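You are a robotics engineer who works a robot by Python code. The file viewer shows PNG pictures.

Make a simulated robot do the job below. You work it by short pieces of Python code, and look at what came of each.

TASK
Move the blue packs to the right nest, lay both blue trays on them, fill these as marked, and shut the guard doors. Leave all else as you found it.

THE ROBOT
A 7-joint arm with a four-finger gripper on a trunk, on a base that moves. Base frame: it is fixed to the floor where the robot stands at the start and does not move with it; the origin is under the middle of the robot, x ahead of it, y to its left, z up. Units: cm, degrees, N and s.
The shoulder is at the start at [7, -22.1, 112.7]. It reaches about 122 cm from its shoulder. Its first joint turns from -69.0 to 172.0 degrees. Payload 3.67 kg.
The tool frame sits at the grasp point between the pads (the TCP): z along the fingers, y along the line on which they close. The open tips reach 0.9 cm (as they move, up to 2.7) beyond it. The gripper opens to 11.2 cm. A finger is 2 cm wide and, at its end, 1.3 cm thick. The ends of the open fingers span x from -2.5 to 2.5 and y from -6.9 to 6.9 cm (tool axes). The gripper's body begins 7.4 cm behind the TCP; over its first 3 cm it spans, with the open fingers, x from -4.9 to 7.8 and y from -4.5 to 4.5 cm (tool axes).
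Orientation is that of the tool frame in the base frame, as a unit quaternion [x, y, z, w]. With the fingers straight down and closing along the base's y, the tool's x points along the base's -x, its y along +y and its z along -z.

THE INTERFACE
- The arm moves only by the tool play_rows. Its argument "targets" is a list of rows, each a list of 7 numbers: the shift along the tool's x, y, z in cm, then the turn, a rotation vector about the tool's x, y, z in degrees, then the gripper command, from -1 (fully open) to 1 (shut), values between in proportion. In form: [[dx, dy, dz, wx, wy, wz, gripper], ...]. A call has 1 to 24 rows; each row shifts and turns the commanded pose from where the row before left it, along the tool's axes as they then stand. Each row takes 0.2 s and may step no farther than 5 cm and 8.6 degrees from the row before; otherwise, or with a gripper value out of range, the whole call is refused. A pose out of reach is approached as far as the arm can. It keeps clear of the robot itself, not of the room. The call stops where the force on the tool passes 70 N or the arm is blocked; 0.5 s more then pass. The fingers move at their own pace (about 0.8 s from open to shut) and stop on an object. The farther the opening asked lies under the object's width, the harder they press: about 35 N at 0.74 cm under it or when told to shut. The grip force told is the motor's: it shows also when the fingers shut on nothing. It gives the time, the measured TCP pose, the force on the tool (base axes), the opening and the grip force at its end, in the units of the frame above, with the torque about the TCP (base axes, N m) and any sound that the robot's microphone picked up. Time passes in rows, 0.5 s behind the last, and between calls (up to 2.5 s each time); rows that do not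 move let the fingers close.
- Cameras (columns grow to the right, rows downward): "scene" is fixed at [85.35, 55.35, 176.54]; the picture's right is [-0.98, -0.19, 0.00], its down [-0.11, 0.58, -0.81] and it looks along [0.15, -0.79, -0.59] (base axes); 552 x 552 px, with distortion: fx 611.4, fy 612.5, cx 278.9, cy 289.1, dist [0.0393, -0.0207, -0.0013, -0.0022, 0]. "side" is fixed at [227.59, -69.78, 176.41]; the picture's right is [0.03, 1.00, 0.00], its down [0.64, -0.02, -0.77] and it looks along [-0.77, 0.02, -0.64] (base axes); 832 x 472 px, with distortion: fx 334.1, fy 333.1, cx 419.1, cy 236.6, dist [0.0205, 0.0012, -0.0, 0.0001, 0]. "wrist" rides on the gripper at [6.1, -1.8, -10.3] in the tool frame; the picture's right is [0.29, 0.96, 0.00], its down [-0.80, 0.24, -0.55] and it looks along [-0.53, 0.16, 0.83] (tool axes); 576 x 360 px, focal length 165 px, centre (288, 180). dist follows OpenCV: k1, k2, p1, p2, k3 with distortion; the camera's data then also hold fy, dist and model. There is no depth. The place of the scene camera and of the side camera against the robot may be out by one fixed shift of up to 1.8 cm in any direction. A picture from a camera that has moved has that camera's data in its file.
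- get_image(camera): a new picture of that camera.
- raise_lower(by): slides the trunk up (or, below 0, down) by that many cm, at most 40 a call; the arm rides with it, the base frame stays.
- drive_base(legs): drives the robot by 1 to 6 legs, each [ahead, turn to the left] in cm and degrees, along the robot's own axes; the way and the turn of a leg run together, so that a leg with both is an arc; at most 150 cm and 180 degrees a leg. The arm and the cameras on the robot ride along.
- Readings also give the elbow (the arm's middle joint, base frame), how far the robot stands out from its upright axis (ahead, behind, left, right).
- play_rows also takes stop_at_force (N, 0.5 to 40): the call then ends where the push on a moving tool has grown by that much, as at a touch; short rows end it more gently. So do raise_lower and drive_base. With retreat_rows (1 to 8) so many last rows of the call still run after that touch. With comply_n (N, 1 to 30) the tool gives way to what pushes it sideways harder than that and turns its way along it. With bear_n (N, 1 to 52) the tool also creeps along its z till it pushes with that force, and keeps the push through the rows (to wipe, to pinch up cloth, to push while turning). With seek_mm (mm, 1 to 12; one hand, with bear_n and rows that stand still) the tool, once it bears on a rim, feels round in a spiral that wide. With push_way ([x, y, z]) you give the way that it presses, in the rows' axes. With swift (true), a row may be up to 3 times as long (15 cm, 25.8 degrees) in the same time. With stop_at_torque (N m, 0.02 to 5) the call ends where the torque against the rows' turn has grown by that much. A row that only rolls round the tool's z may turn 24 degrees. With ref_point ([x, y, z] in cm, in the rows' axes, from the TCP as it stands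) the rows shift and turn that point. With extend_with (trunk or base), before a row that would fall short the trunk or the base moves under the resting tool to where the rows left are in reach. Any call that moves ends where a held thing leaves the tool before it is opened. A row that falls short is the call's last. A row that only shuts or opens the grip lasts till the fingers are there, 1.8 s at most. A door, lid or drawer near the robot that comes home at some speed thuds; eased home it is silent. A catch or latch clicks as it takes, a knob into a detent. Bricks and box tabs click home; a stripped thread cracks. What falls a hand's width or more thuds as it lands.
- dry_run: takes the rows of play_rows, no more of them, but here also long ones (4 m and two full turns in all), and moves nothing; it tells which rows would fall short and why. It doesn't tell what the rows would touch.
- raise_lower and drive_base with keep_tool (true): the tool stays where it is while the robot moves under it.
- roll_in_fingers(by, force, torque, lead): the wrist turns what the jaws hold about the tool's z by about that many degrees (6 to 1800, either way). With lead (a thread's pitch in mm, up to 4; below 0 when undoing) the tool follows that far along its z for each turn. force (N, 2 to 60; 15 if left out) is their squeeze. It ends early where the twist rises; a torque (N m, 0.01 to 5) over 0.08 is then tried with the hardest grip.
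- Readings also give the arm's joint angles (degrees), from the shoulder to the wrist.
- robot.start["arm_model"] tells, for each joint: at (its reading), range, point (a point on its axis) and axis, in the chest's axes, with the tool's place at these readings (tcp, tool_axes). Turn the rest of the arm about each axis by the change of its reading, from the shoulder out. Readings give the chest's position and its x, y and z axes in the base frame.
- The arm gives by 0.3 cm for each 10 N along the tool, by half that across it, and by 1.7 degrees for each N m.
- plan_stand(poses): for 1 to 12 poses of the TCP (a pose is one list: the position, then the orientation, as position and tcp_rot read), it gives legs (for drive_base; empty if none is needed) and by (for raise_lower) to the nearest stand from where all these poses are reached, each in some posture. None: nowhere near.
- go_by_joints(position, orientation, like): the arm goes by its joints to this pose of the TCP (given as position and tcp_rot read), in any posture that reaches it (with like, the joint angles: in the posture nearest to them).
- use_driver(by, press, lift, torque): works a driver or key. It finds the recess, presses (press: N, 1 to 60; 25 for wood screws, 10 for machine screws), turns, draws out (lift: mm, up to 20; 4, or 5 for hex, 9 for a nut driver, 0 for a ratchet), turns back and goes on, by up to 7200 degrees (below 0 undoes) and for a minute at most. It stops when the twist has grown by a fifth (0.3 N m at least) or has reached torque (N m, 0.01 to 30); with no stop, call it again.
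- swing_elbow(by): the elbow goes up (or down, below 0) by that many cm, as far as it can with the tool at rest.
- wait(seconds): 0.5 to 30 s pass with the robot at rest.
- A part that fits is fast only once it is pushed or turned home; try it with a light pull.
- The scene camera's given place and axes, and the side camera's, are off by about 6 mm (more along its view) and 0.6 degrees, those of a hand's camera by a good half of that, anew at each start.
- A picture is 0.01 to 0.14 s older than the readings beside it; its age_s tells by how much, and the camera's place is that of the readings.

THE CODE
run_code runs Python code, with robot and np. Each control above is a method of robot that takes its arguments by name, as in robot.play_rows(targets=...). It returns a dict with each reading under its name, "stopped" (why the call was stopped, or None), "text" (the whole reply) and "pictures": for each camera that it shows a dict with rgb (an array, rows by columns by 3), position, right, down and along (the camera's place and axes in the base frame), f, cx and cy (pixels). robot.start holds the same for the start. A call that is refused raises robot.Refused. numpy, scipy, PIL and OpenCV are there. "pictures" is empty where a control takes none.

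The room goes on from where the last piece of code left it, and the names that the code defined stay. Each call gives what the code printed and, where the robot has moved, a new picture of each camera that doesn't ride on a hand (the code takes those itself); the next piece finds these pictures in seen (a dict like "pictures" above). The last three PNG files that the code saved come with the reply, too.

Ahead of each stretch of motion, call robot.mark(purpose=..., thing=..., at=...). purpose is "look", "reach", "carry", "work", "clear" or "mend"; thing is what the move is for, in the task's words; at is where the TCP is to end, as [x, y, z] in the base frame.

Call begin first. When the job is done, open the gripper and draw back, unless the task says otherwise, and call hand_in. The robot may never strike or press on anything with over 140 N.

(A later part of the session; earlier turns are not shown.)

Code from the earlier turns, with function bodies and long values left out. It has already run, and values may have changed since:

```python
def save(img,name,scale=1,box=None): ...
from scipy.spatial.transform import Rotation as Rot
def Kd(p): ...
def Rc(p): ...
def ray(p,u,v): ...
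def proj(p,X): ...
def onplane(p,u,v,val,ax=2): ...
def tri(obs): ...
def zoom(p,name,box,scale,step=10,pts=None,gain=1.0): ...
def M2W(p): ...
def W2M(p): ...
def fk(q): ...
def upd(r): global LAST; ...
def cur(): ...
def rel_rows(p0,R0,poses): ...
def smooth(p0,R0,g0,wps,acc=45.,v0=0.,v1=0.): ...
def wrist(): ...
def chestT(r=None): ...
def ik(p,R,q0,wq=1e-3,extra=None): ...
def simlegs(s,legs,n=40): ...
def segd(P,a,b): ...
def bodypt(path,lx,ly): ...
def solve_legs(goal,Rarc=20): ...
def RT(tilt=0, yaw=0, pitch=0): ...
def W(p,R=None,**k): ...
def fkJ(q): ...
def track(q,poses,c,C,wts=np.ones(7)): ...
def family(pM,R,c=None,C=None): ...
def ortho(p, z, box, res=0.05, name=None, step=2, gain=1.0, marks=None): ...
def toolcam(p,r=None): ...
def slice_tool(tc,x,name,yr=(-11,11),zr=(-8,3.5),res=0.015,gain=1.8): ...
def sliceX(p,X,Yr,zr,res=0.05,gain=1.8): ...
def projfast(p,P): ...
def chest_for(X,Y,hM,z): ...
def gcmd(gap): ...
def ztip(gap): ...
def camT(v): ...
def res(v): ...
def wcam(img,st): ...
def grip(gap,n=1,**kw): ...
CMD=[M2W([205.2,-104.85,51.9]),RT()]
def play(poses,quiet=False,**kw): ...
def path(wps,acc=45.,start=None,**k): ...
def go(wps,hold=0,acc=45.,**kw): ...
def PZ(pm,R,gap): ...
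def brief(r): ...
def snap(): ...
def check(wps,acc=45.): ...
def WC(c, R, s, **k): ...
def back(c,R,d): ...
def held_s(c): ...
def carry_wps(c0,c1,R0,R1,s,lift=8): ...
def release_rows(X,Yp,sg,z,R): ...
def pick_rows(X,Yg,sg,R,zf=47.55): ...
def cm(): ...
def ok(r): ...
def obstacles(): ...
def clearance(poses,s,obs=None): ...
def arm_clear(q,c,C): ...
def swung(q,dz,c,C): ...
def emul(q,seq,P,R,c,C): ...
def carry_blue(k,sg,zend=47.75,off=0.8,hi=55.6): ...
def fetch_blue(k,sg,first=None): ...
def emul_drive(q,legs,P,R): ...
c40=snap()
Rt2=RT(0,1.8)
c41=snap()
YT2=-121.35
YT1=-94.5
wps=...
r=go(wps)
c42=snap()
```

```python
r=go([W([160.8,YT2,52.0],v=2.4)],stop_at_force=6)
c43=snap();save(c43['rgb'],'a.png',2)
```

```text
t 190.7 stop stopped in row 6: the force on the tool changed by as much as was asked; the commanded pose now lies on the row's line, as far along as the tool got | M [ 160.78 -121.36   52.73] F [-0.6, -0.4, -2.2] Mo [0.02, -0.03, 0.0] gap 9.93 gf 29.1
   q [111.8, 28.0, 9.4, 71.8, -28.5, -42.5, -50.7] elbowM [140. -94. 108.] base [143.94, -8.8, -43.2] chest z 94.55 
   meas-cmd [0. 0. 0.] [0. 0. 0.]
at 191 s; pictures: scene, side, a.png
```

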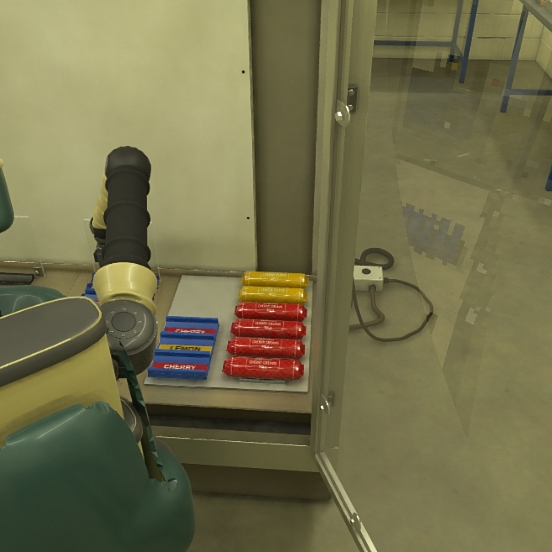

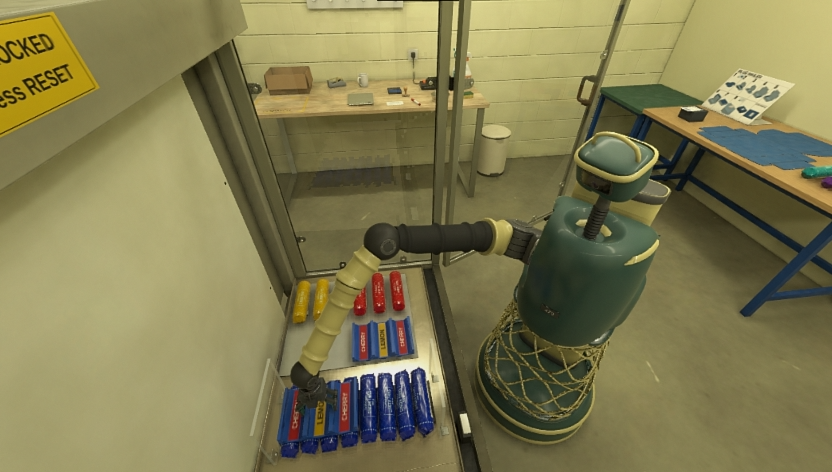

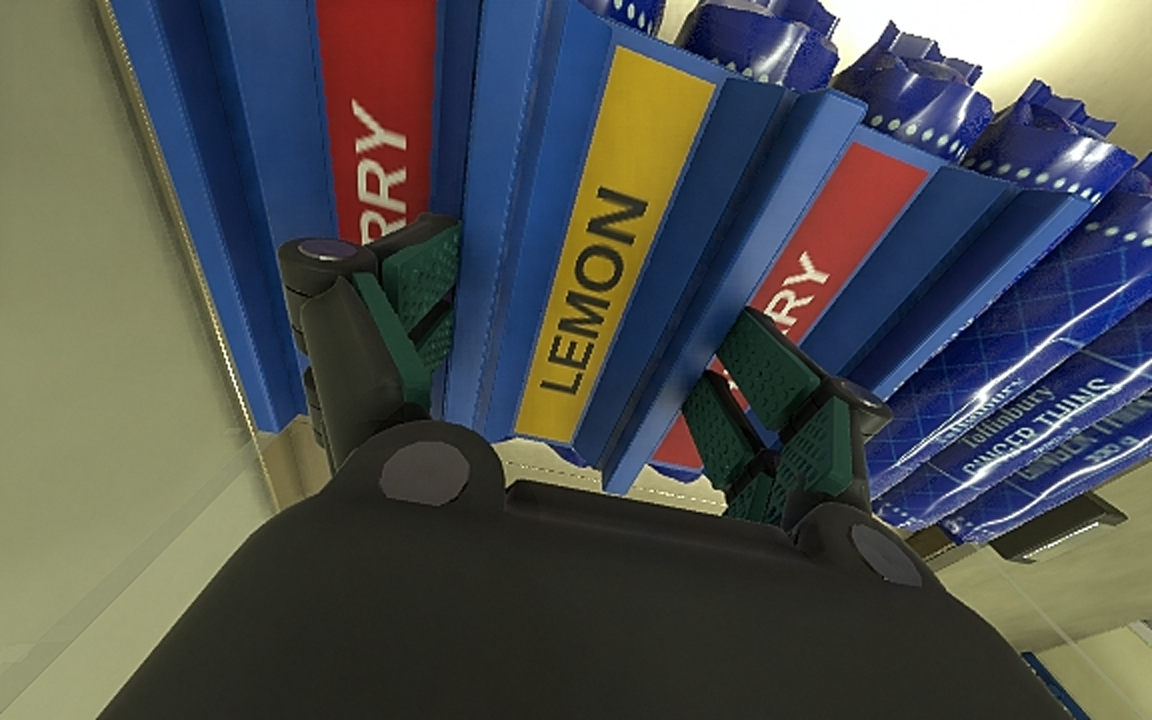

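```python
CMD[0]=M2W([160.8,YT2,52.72]);CMD[1]=RT(0,0.2)
robot.mark(purpose='clear',thing='blue tray',at=list(M2W([160.8,YT2,52.6])))
r=play([PZ([160.8,YT2,52.55],CMD[1],9.0),PZ([160.8,YT2,52.5],CMD[1],10.8)])
robot.mark(purpose='reach',thing='blue tray (front)',at=list(M2W([132.1,-97.5,47.7])))
wps=[W([160.8,YT2,57.5],b=3,v=14),W([134,-99,57],RT(0,0.2),b=4),W([132.1,-97.5,52.5],v=14)]
assert check(wps);r=go(wps)
c44=snap();save(c44['rgb'],'a.png',2);ortho(c44,47.05,(120,146,-114,-80),0.035,'b.png',step=1,gain=1.3);print(W2M(c44['position']))
```

```text
t 191.4 stop None | M [ 160.68 -121.32   52.61] F [-0.9, 0.4, -0.1] Mo [0.0, -0.02, -0.01] gap 10.78 gf 0.0
   q [111.6, 28.1, 9.4, 71.7, -28.5, -42.4, -50.8] elbowM [140. -94. 108.] base [143.94, -8.8, -43.2] chest z 94.56 
   meas-cmd [-0.12  0.03  0.11] [0.3 0.1 0. ]
model: n 12 q [135.  34. -22. 120. -43.  -8. -47.] err 0.0 elbow [127. -89. 122.] min z 109 | dry: every row is in reach
t 194.3 stop None | M [131.96 -97.23  52.9 ] F [-0.2, 0.6, -0.8] Mo [-0.01, -0.01, -0.01] gap 10.78 gf 0.1
   q [135.2, 34.3, -22.6, 120.1, -41.5, -8.5, -48.3] elbowM [127. -89. 122.] base [143.94, -8.8, -43.2] chest z 94.56 
   meas-cmd [-0.14  0.27  0.4 ] [0.3 0.  0. ]
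[126.25567221 -99.51385543  62.96578021]
at 194 s; pictures: scene, side, a.png, b.png
```

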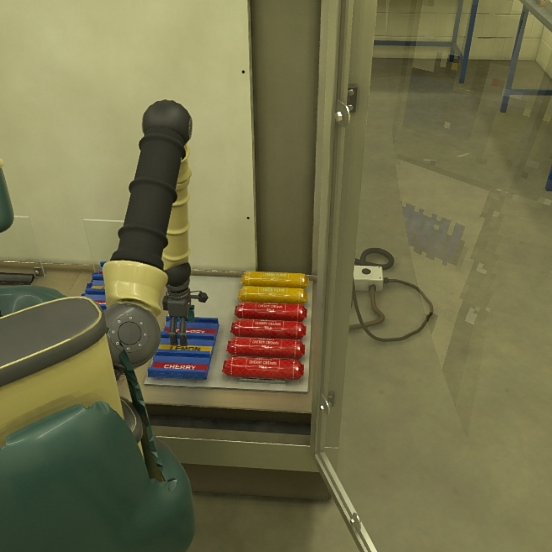

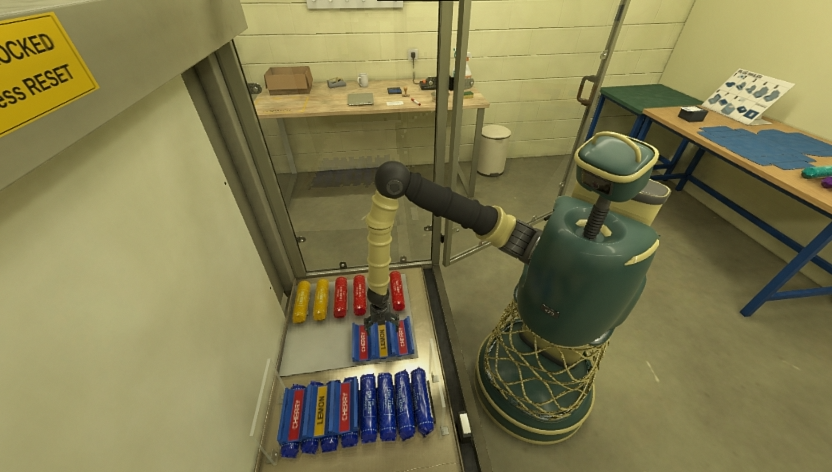

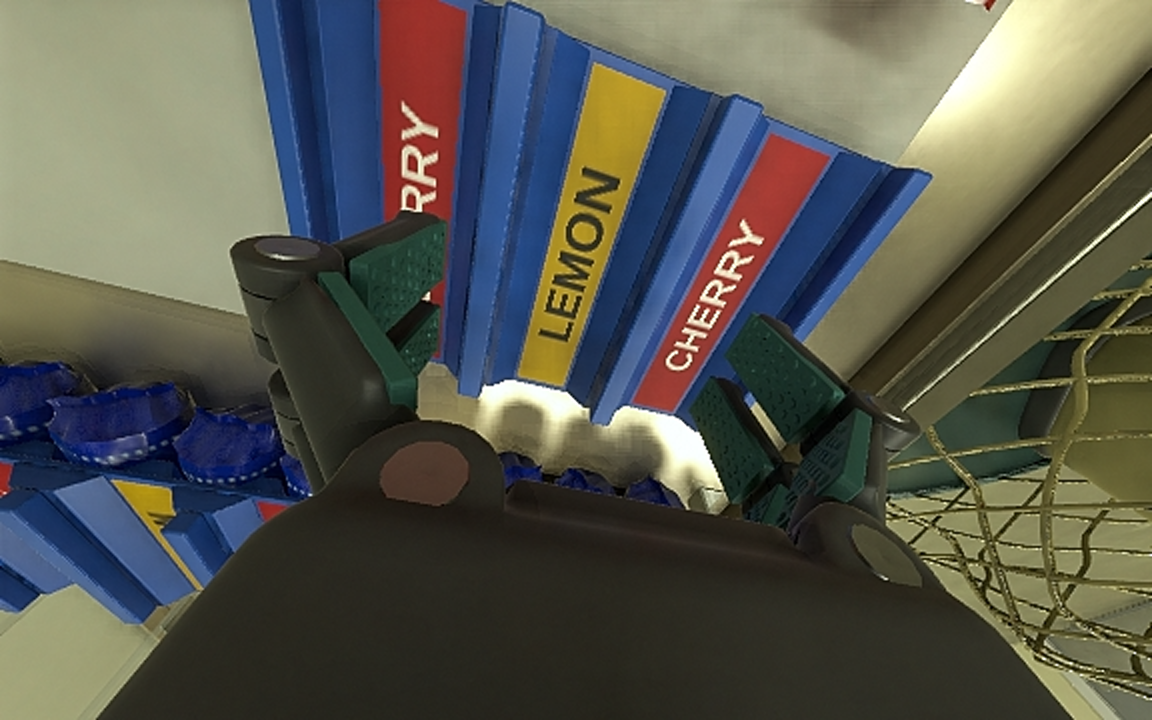

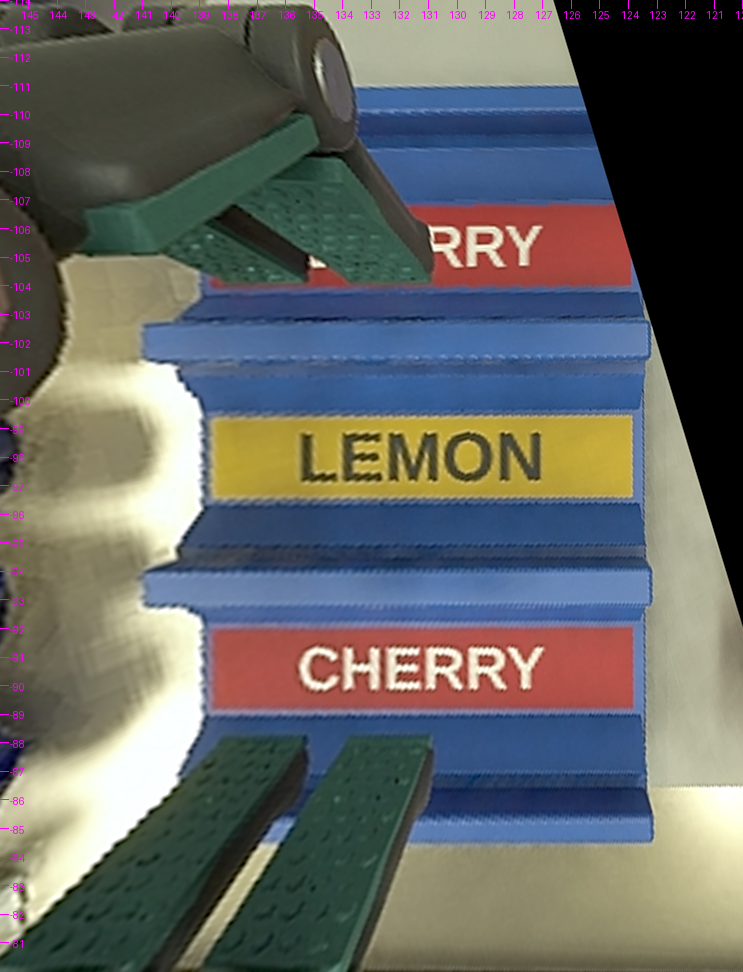

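```python
CMD[0]=CMD[0]+M2W([-0.12,0.22,0.3])
Rt1=RT(0,0.15)
r=go([W([132.1,-97.75,50],Rt1,v=9,b=1),W([132.1,-97.75,47.8],v=5)]);assert ok(r) and r['wrist_force'][2]<8
r=play([(CMD[0],CMD[1],gcmd(9.2))]);assert 9.7<r['finger_gap']<10.2
c45=snap()
robot.mark(purpose='carry',thing='blue tray (onto the blue packs)',at=list(M2W([160.95,YT1,52.5])))
wps=[W([132.1,-97.6,56.8],Rt1,v=10,b=4),W([140,-94.6,57.3],b=4),W([160.95,YT1,57.3],RT(0,0.1),v=20,b=2.5),W([160.95,YT1,54.3],v=8)]
# the tray's underside must stay over the back tray (ribs to z 52) until it is beside it
for P,R_,g in path(wps): print(W2M(P).round(1),end=' ')
assert check(wps);r=go(wps)
c46=snap();save(c46['rgb'],'a.png',2);ortho(c46,51.8,(146,176,-125,-76),0.045,'b.png',step=1,gain=1.3);
```

```text
t 195.6 stop None | M [132.23 -97.88  47.66] F [-0.3, 0.1, -0.5] Mo [0.01, 0.0, 0.0] gap 10.78 gf 0.0
   q [127.7, 34.9, -19.7, 116.5, -41.3, -5.5, -47.6] elbowM [129. -91. 118.] base [143.94, -8.8, -43.2] chest z 94.56 
   meas-cmd [ 0.13 -0.13 -0.14] [0.5 0.1 0.1]
t 196.2 stop None | M [132.23 -97.9   47.64] F [0.2, 0.3, -0.2] Mo [0.07, 0.05, 0.0] gap 9.87 gf 24.7
   q [127.7, 35.0, -19.6, 116.4, -41.4, -5.6, -47.7] elbowM [129. -92. 118.] base [143.94, -8.8, -43.2] chest z 94.56 {'mean force': [0.24, -0.33, 0.89]}
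   meas-cmd [ 0.13 -0.15 -0.16] [0.5 0.  0.1]
[132.1 -97.7  49. ] [132.1 -97.7  51. ] [132.1 -97.7  53. ] [132.6 -97.4  55.3] [135.5 -96.3  57. ] [139.6 -95.   57.2] [143.7 -94.6  57.3] [147.6 -94.6  57.3] [151.5 -94.5  57.3] [155.4 -94.5  57.3] [159.3 -94.5  57.2] [160.9 -94.5  55.4] [161.  -94.5  54.3] model: n 13 q [127.  13.  -0. 112. -28. -15. -33.] err 0.0 elbow [149. -85. 122.] min z 119 | dry: every row is in reach
t 199.2 stop None | M [161.05 -94.93  54.3 ] F [0.3, 0.0, -2.7] Mo [-0.03, 0.0, 0.0] gap 9.87 gf 34.7
   q [126.4, 13.6, 0.2, 111.7, -29.8, -16.3, -31.6] elbowM [148. -85. 122.] base [143.94, -8.8, -43.2] chest z 94.62 
   meas-cmd [ 0.1  -0.43  0.  ] [ 0.5  0.1 -0.1]
at 199 s; pictures: scene, side, a.png, b.png
```

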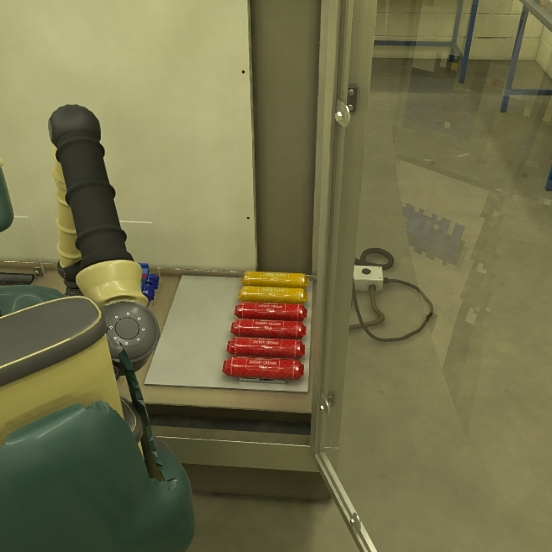

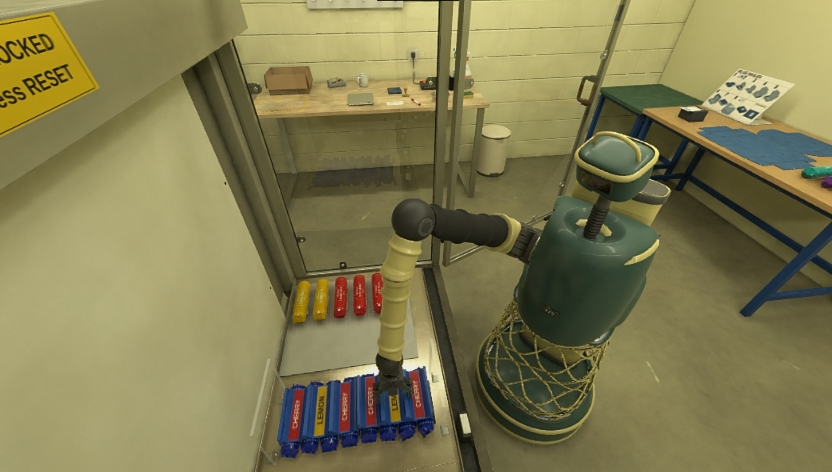

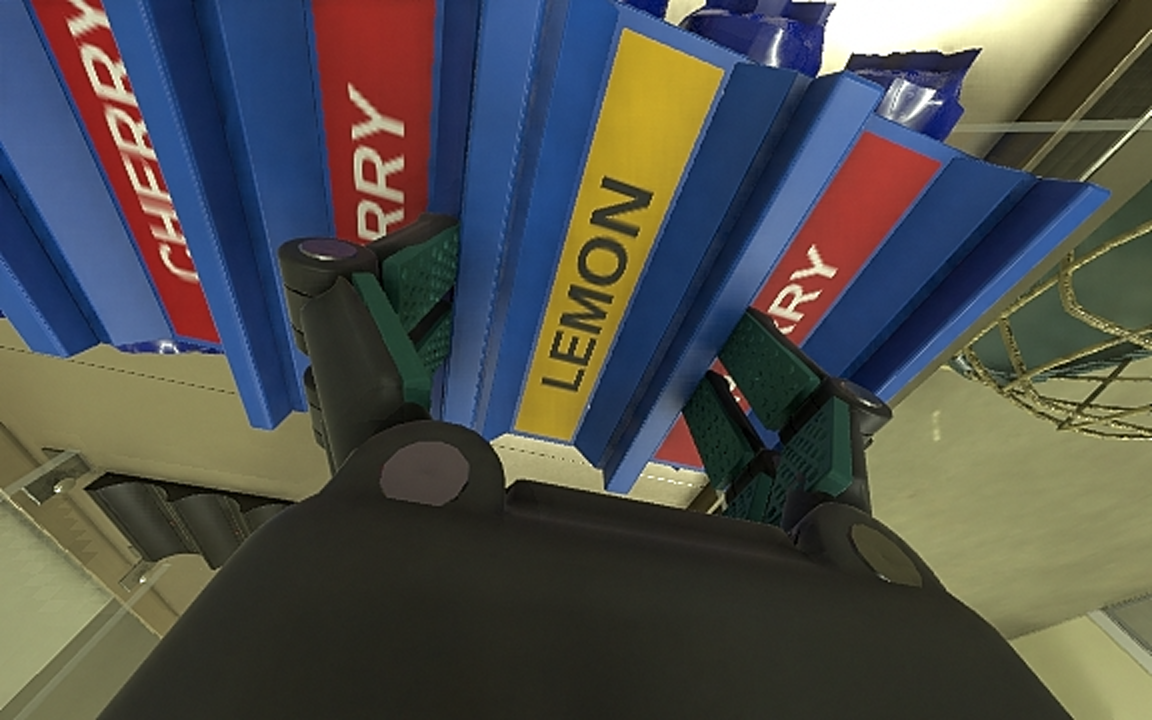

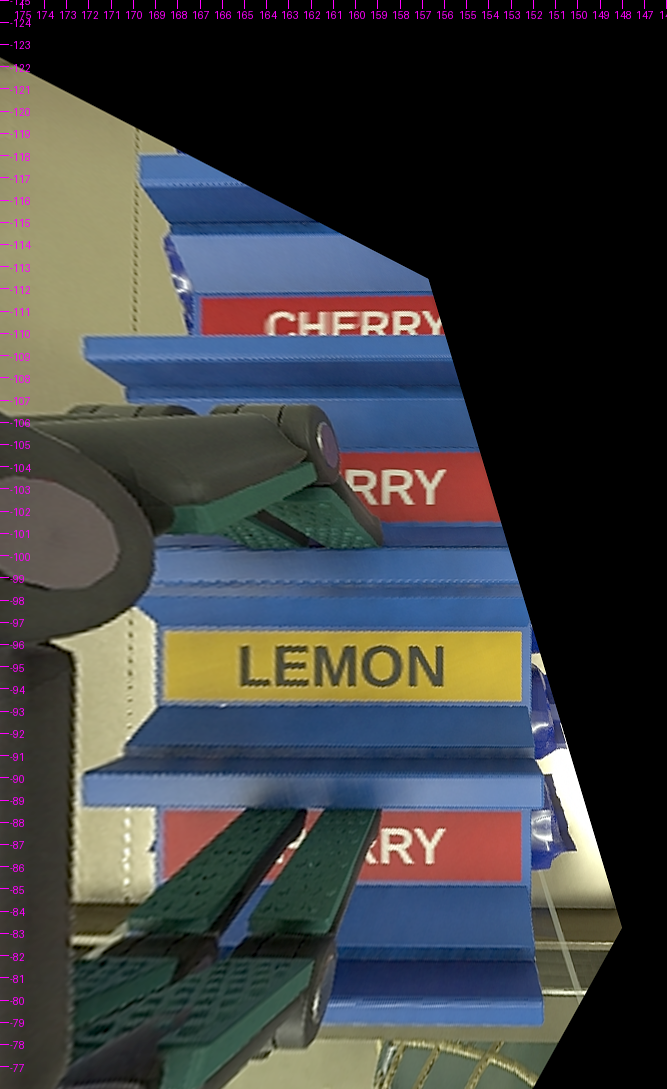

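```python
CMD[0]=CMD[0]+M2W([0.1,-0.17,-0.08]);CMD[1]=Rot.from_rotvec(np.radians([0.35,0.04,0]))*CMD[1]
r=go([W([160.95,YT1,53.4],RT(0,0.1),v=2.4),W([160.95,YT1,51.8],v=2.4)],stop_at_force=6)
c47=snap();save(c47['rgb'],'a.png',2)
```

```text
t 200.8 stop stopped in row 6: the force on the tool changed by as much as was asked; the commanded pose now lies on the row's line, as far along as the tool got | M [161.   -94.55  52.61] F [-0.4, -0.1, -2.8] Mo [-0.01, 0.01, 0.03] gap 9.87 gf 34.5
   q [124.8, 13.0, -0.2, 111.5, -29.9, -14.5, -31.3] elbowM [149. -85. 121.] base [143.94, -8.8, -43.2] chest z 94.62 
   meas-cmd [0. 0. 0.] [0. 0. 0.]
at 201 s; pictures: scene, side, a.png
```

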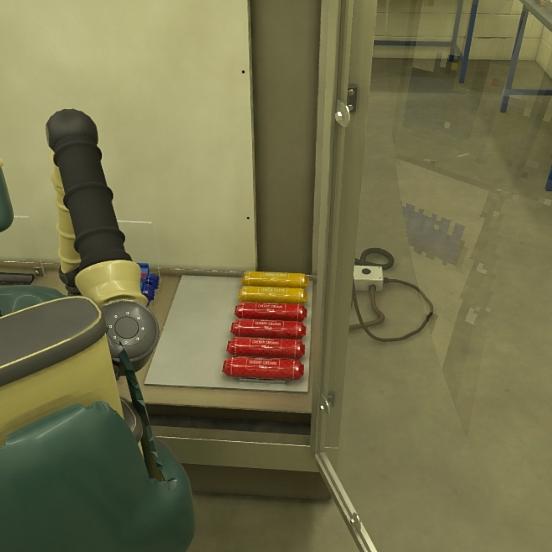

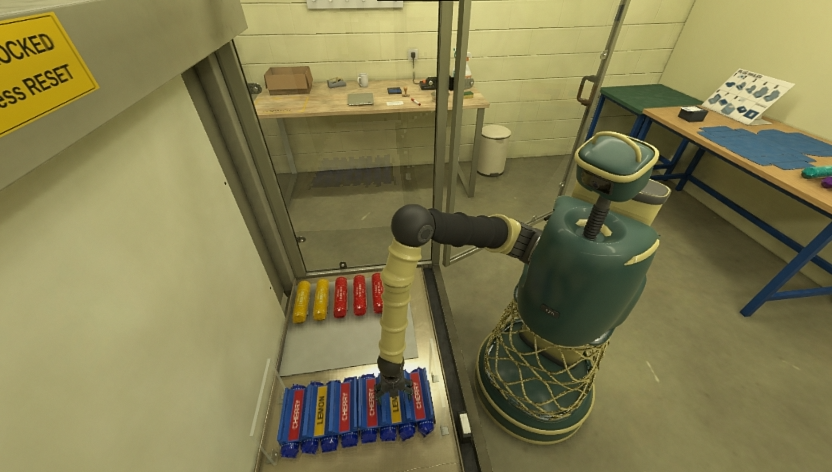

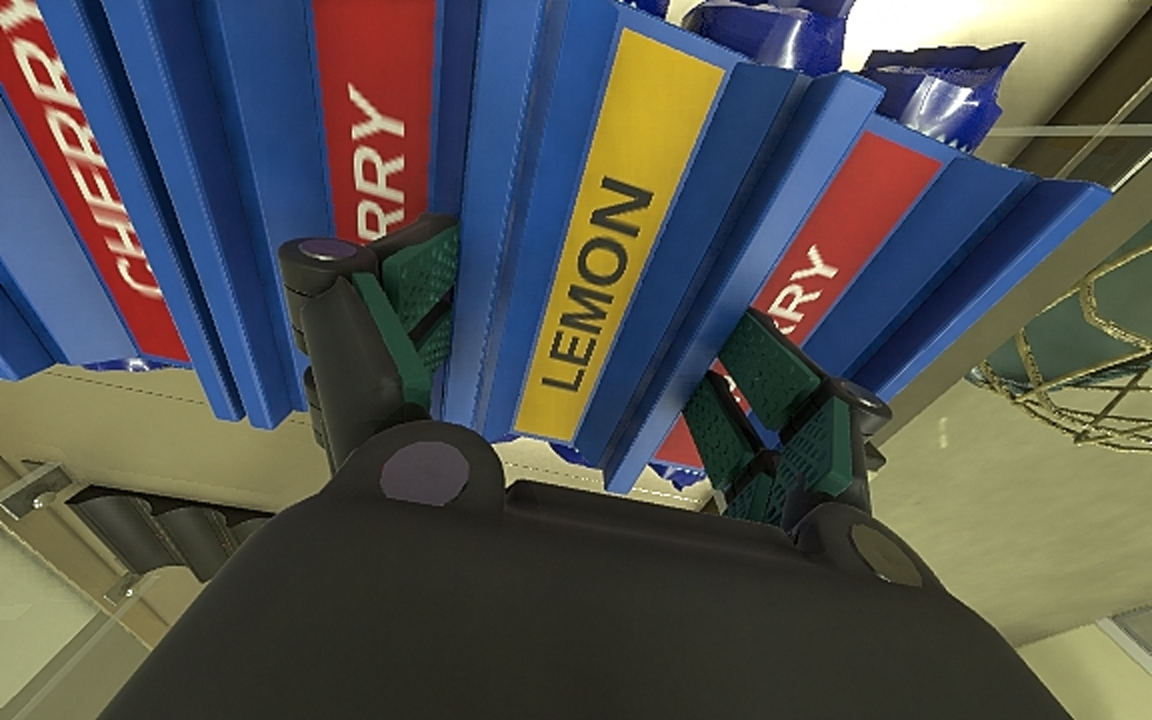

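```python
CMD[0]=M2W([160.97,YT1-0.02,52.6]);CMD[1]=RT(0,0.1)
robot.mark(purpose='clear',thing='blue tray',at=list(M2W([160.97,YT1,52.4])))
r=play([PZ([160.97,YT1,52.45],CMD[1],9.2),PZ([160.97,YT1,52.4],CMD[1],10.8)])
robot.mark(purpose='reach',thing='cherry pack',at=list(M2W([106.6,-89.3,48.2])))
wps=[W([160.97,YT1,58],b=3,v=14),W([112,-90,60],RT(),g=gcmd(7.6),b=6),W([106.8,-89.4,56],v=16)]
assert check(wps);r=go(wps)
c48=snap();save(c48['rgb'],'a.png',2);ortho(c48,46.4,(92,124,-128,-80),0.045,'b.png',step=1,gain=1.3);print(W2M(c48['position']))
```

```text
t 201.7 stop None | M [160.98 -94.59  52.45] F [-0.5, -0.1, 0.1] Mo [0.01, 0.0, 0.01] gap 10.78 gf 0.1
   q [124.6, 12.9, -0.1, 111.4, -29.8, -14.4, -31.2] elbowM [149. -85. 120.] base [143.94, -8.8, -43.2] chest z 94.62 
   meas-cmd [ 0.01 -0.09  0.05] [0. 0. 0.]
model: n 16 q [164.  48. -59. 125. -55.  -9. -65.] err 0.0 elbow [105. -79. 125.] min z 121 | dry: every row is in reach
t 206.1 stop None | M [106.95 -89.24  56.16] F [0.3, 0.2, -0.3] Mo [0.0, 0.0, 0.0] gap 7.57 gf 0.1
   q [163.8, 47.9, -58.9, 125.2, -54.0, -9.1, -65.3] elbowM [106. -79. 125.] base [143.94, -8.8, -43.2] chest z 94.62 
   meas-cmd [0.15 0.16 0.16] [ 0.  -0.1 -0. ]
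[101.21604957 -91.44078546  66.22988964]
at 206 s; pictures: scene, side, a.png, b.png
```

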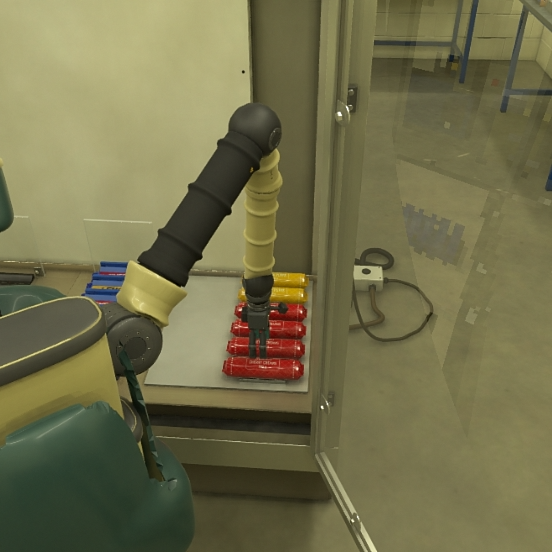

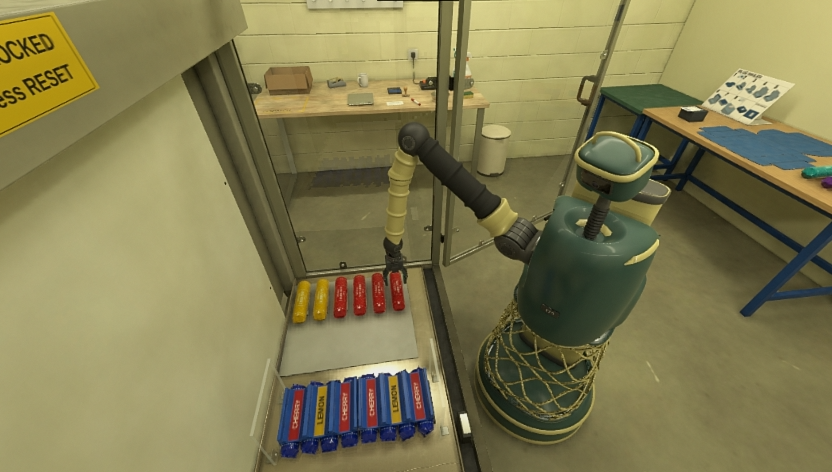

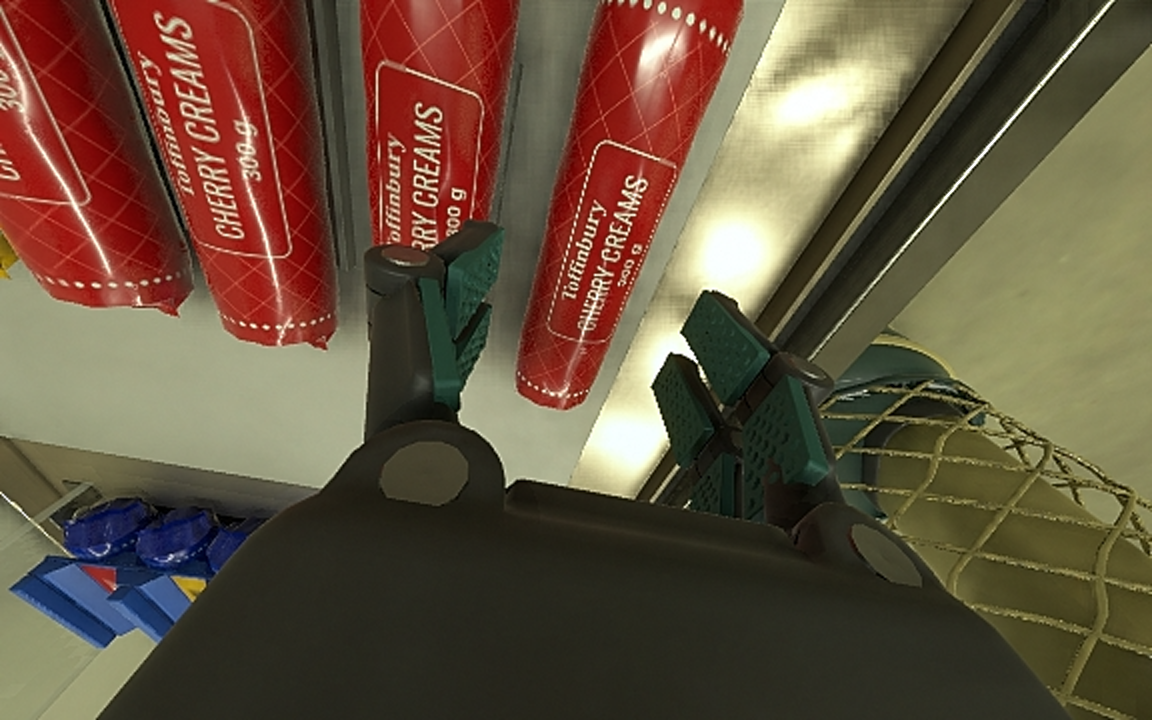

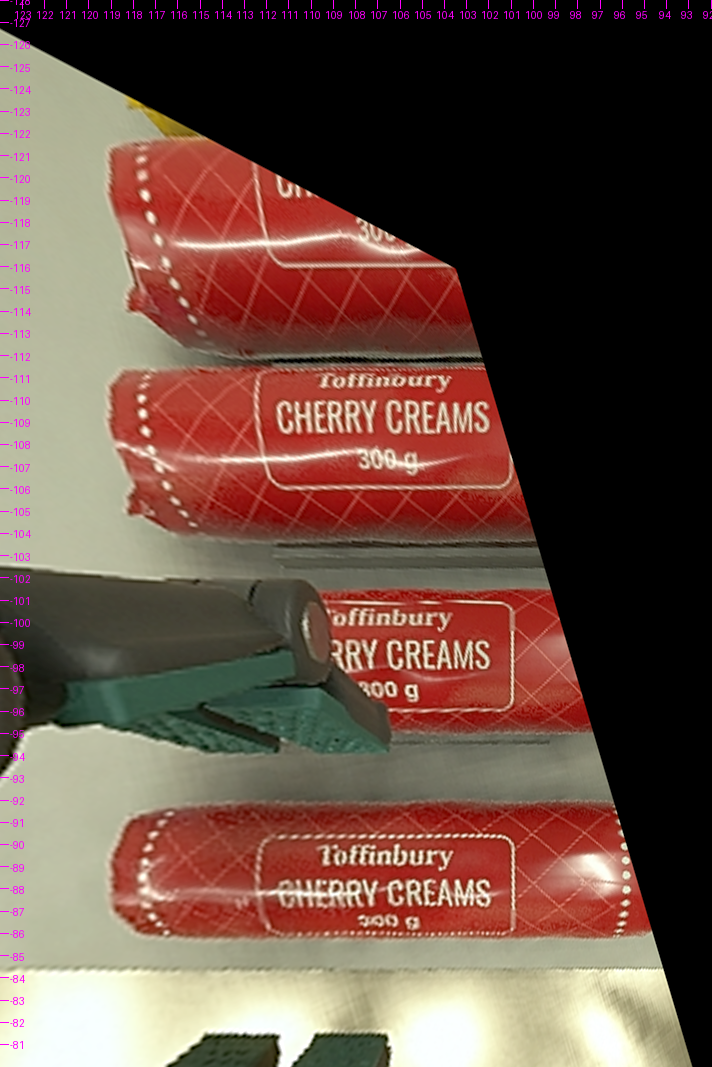

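```python
CMD[0]=CMD[0]+M2W([0.08,0.08,0.1])
BOARD={i:(105.85,-88.9-9.2*i,46.4) for i in range(6)};PLACED={}
SP=1.65;ZS=52.75
def obs2(): return list(BOARD.values())+list(PLACED.values())
def close_on(R,gap=5.35):
    r=play([(CMD[0],R,gcmd(gap))]);assert ok(r) and 5.8<r['finger_gap']<6.4
def carry_top(c0,R0,Ys,tilt,hi=58.0,what='cherry pack'):
    R=RT(tilt);c1=[161.0,Ys,ZS+abs(np.sin(np.radians(tilt)))*3.6]
    robot.mark(purpose='carry',thing=what+' (to its slot)',at=list(WC(c1,R,SP)['p']))
    wps=[WC(back(c0,R0,hi-c0[2]),R0,SP,b=5,v=15),WC(back(c1,R,hi-c1[2]),R,SP,b=3),WC(back(c1,R,1.5),R,SP,v=11,b=0.7),WC(c1,R,SP,v=4)]
    cl=clearance(path(wps),SP,obs2() or [(0,0,0)]);print('clear',cl);assert cl[0]>1.0 and check(wps)
    r=go(wps);assert ok(r) and r['finger_gap']>5.8 and r['wrist_force'][2]<10
    return c1,R
c0=BOARD.pop(0)
r=go([WC([c0[0],c0[1],49.5],RT(),SP,v=12,b=1.5,g=gcmd(7.2)),WC(c0,RT(),SP,v=6)]);assert ok(r) and r['wrist_force'][2]<8
close_on(RT())
c49=snap();save(c49['rgb'],'a.png',2)
c1,Rp=carry_top(c0,RT(),YT1+8.6,4)
c50=snap();save(c50['rgb'],'b.png',2)
```

```text
t 207.9 stop None | M [105.91 -88.99  48.07] F [0.9, -0.2, -0.2] Mo [-0.03, 0.0, 0.04] gap 7.21 gf 0.0
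   q [149.1, 53.2, -52.8, 120.7, -55.0, -0.1, -63.2] elbowM [107. -86. 118.] base [143.94, -8.8, -43.2] chest z 94.62 
   meas-cmd [ 0.06 -0.09  0.02] [-0.1 -0.3 -0. ]
t 208.5 stop None | M [105.89 -88.95  48.08] F [-1.4, 0.3, 0.6] Mo [0.04, -0.32, -0.02] gap 6.24 gf 29.3
   q [148.0, 52.7, -52.3, 120.9, -54.7, 0.5, -62.9] elbowM [108. -86. 118.] base [143.94, -8.8, -43.2] chest z 94.56 {'mean force': [0.18, -0.04, 0.03]}
   meas-cmd [ 0.04 -0.05  0.03] [-0.2  0.1 -0.1]
clear (np.float64(2.98), array([105.8, -88.9,  47.6]))
model: n 20 q [128.   9.   1. 120. -20. -12. -36.] err 0.0 elbow [151. -82. 124.] min z 119 | dry: every row is in reach
t 212.9 stop None | M [161.13 -86.11  54.84] F [-0.1, -0.4, 3.2] Mo [-0.26, 0.08, 0.03] gap 6.24 gf 29.9
   q [128.3, 9.4, 1.3, 120.3, -24.6, -11.6, -31.2] elbowM [151. -82. 124.] base [143.94, -8.8, -43.2] chest z 94.76 
   meas-cmd [ 0.13 -0.09  0.19] [-0.6 -0.1 -0.4]
at 213 s; pictures: scene, side, a.png, b.png
```

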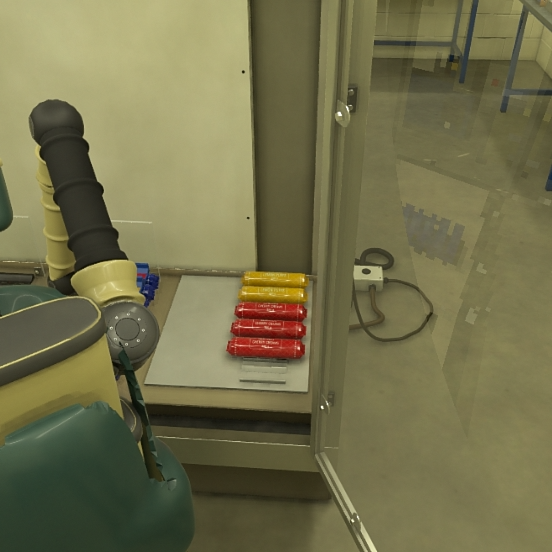

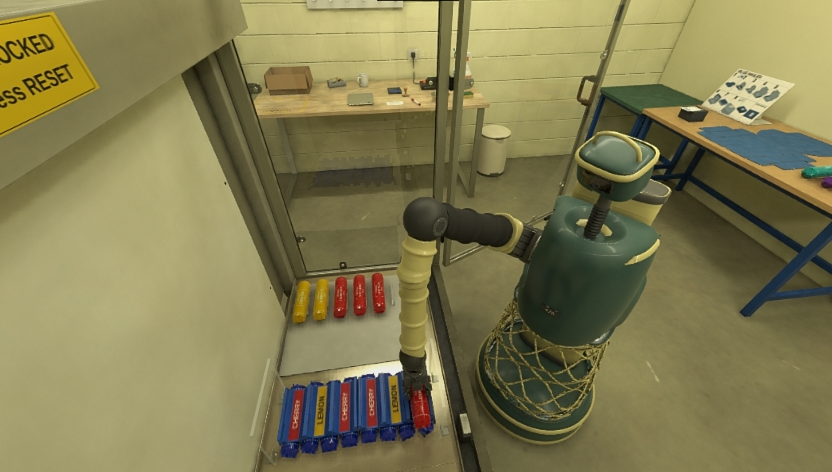

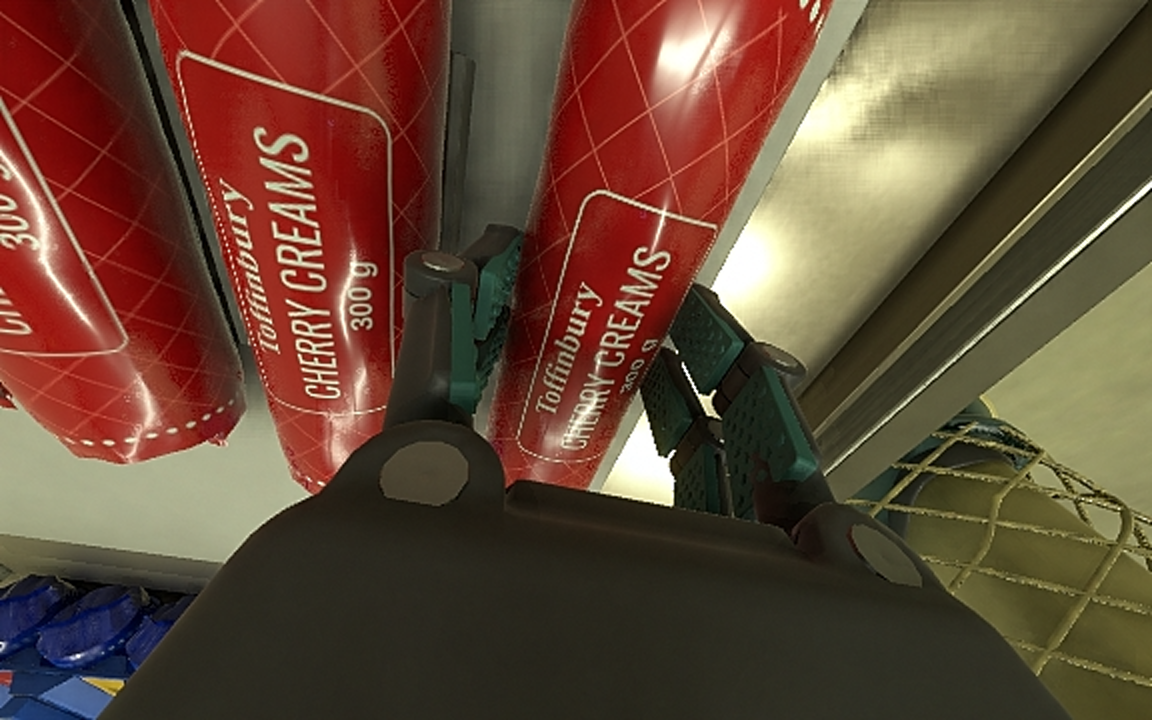

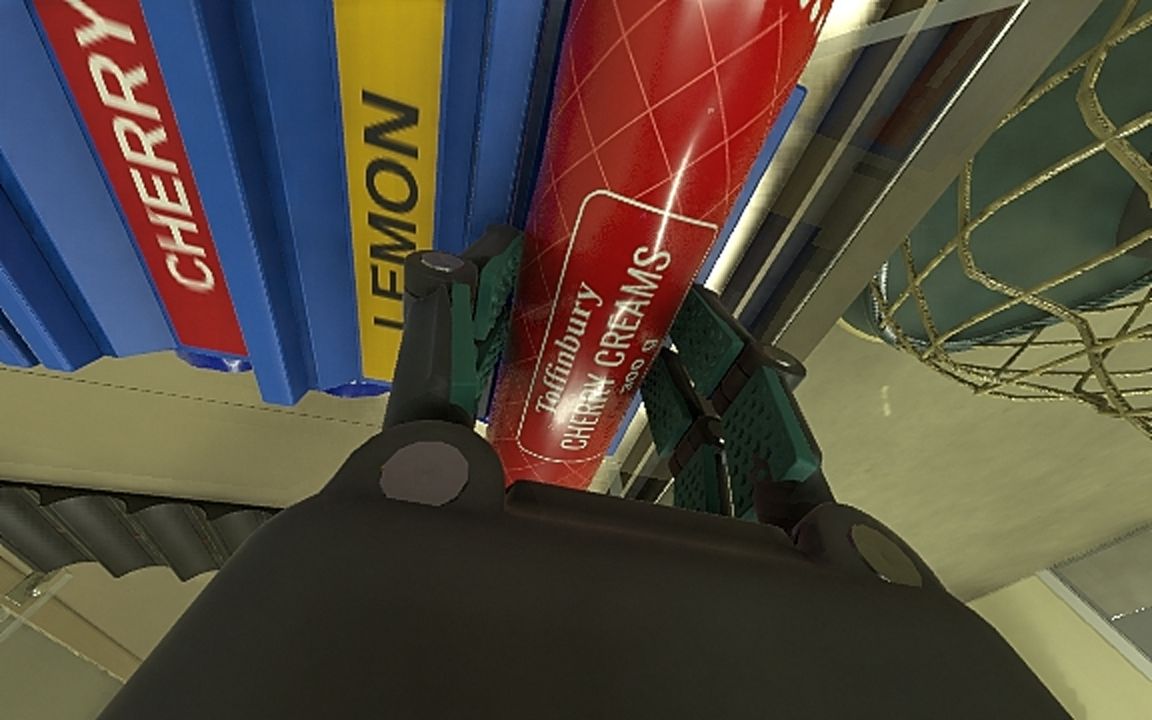

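```python
ZS=52.87
def release_top(c1,R,what,key):
    robot.mark(purpose='clear',thing=what,at=list(CMD[0]))
    r=play([(CMD[0],R,gcmd(6.9))]);assert ok(r);PLACED[key]=(c1[0],c1[1],52.2)
def fetch_top(i,c1,Rp,what,tilt=0,hi=59.5):
    c0=BOARD.pop(i);R=RT(tilt)
    robot.mark(purpose='reach',thing=what,at=list(WC(c0,R,SP)['p']))
    wps=[WC(back(c1,Rp,hi-c1[2]),Rp,SP,b=3,v=14),WC(back(c0,R,hi-2-c0[2]),R,SP,g=gcmd(7.2),b=5),WC(back(c0,R,3),R,SP,v=13,b=1.5),WC(c0,R,SP,v=6)]
    assert check(wps)
    r=go(wps);assert ok(r) and np.abs(r['wrist_force']).max()<8
    close_on(R);return c0,R
release_top(c1,Rp,'cherry pack',0)
c51=snap();save(c51['rgb'],'a.png',2)
c0,R0=fetch_top(1,c1,Rp,'cherry pack')
c52=snap();save(c52['rgb'],'b.png',2)
c1,Rp=carry_top(c0,R0,YT1-8.6,0)
c53=snap();save(c53['rgb'],'c.png',2)
```

```text
t 214.5 stop None | M [161.   -86.32  54.78] F [-0.5, 0.1, -0.1] Mo [0.0, 0.03, -0.02] gap 6.92 gf 0.2
   q [128.2, 9.7, 1.5, 120.0, -24.6, -12.2, -31.4] elbowM [151. -83. 123.] base [143.94, -8.8, -43.2] chest z 94.74 {'mean force': [0.11, 0.21, -0.33]}
   meas-cmd [-0.   -0.31  0.13] [-0.1  0.  -0.3]
model: n 20 q [154.  58. -48. 110. -51. -14. -68.] err 0.0 elbow [103. -84. 116.] min z 116 | dry: every row is in reach
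t 218.9 stop None | M [105.71 -98.07  47.97] F [0.2, 0.4, 0.1] Mo [-0.01, 0.05, -0.01] gap 7.21 gf 0.0
   q [149.5, 55.5, -46.8, 110.2, -36.5, -11.4, -80.4] elbowM [106. -85. 117.] base [143.94, -8.8, -43.2] chest z 94.86 
   meas-cmd [-0.14  0.03 -0.08] [ 0.3 -0.1 -0.1]
t 219.5 stop None | M [105.8  -98.06  48.39] F [0.8, 0.2, 2.2] Mo [0.04, 0.03, -0.07] gap 6.28 gf 31.0
   q [149.8, 55.8, -47.0, 110.0, -36.6, -11.4, -80.6] elbowM [106. -85. 117.] base [143.94, -8.81, -43.2] chest z 94.88 {'mean force': [-0.12, -0.05, 0.51]}
   meas-cmd [-0.05  0.04  0.34] [-0.2 -0.1 -0. ]
clear (np.float64(2.98), array([105.8, -98.1,  47.6]))
model: n 20 q [124.  14.  -3. 101. -14. -22. -50.] err 0.0 elbow [148. -86. 120.] min z 118 | dry: every row is in reach
t 223.9 stop None | M [ 160.95 -103.27   54.59] F [-1.1, -0.5, 4.4] Mo [-0.03, 0.05, -0.05] gap 6.28 gf 30.9
   q [124.0, 14.8, -2.9, 101.3, -15.7, -22.2, -48.7] elbowM [148. -86. 120.] base [143.94, -8.81, -43.2] chest z 94.9 
   meas-cmd [-0.05 -0.17  0.07] [-0.2 -0.  -0. ]
at 224 s; pictures: scene, side, a.png, b.png, c.png
```

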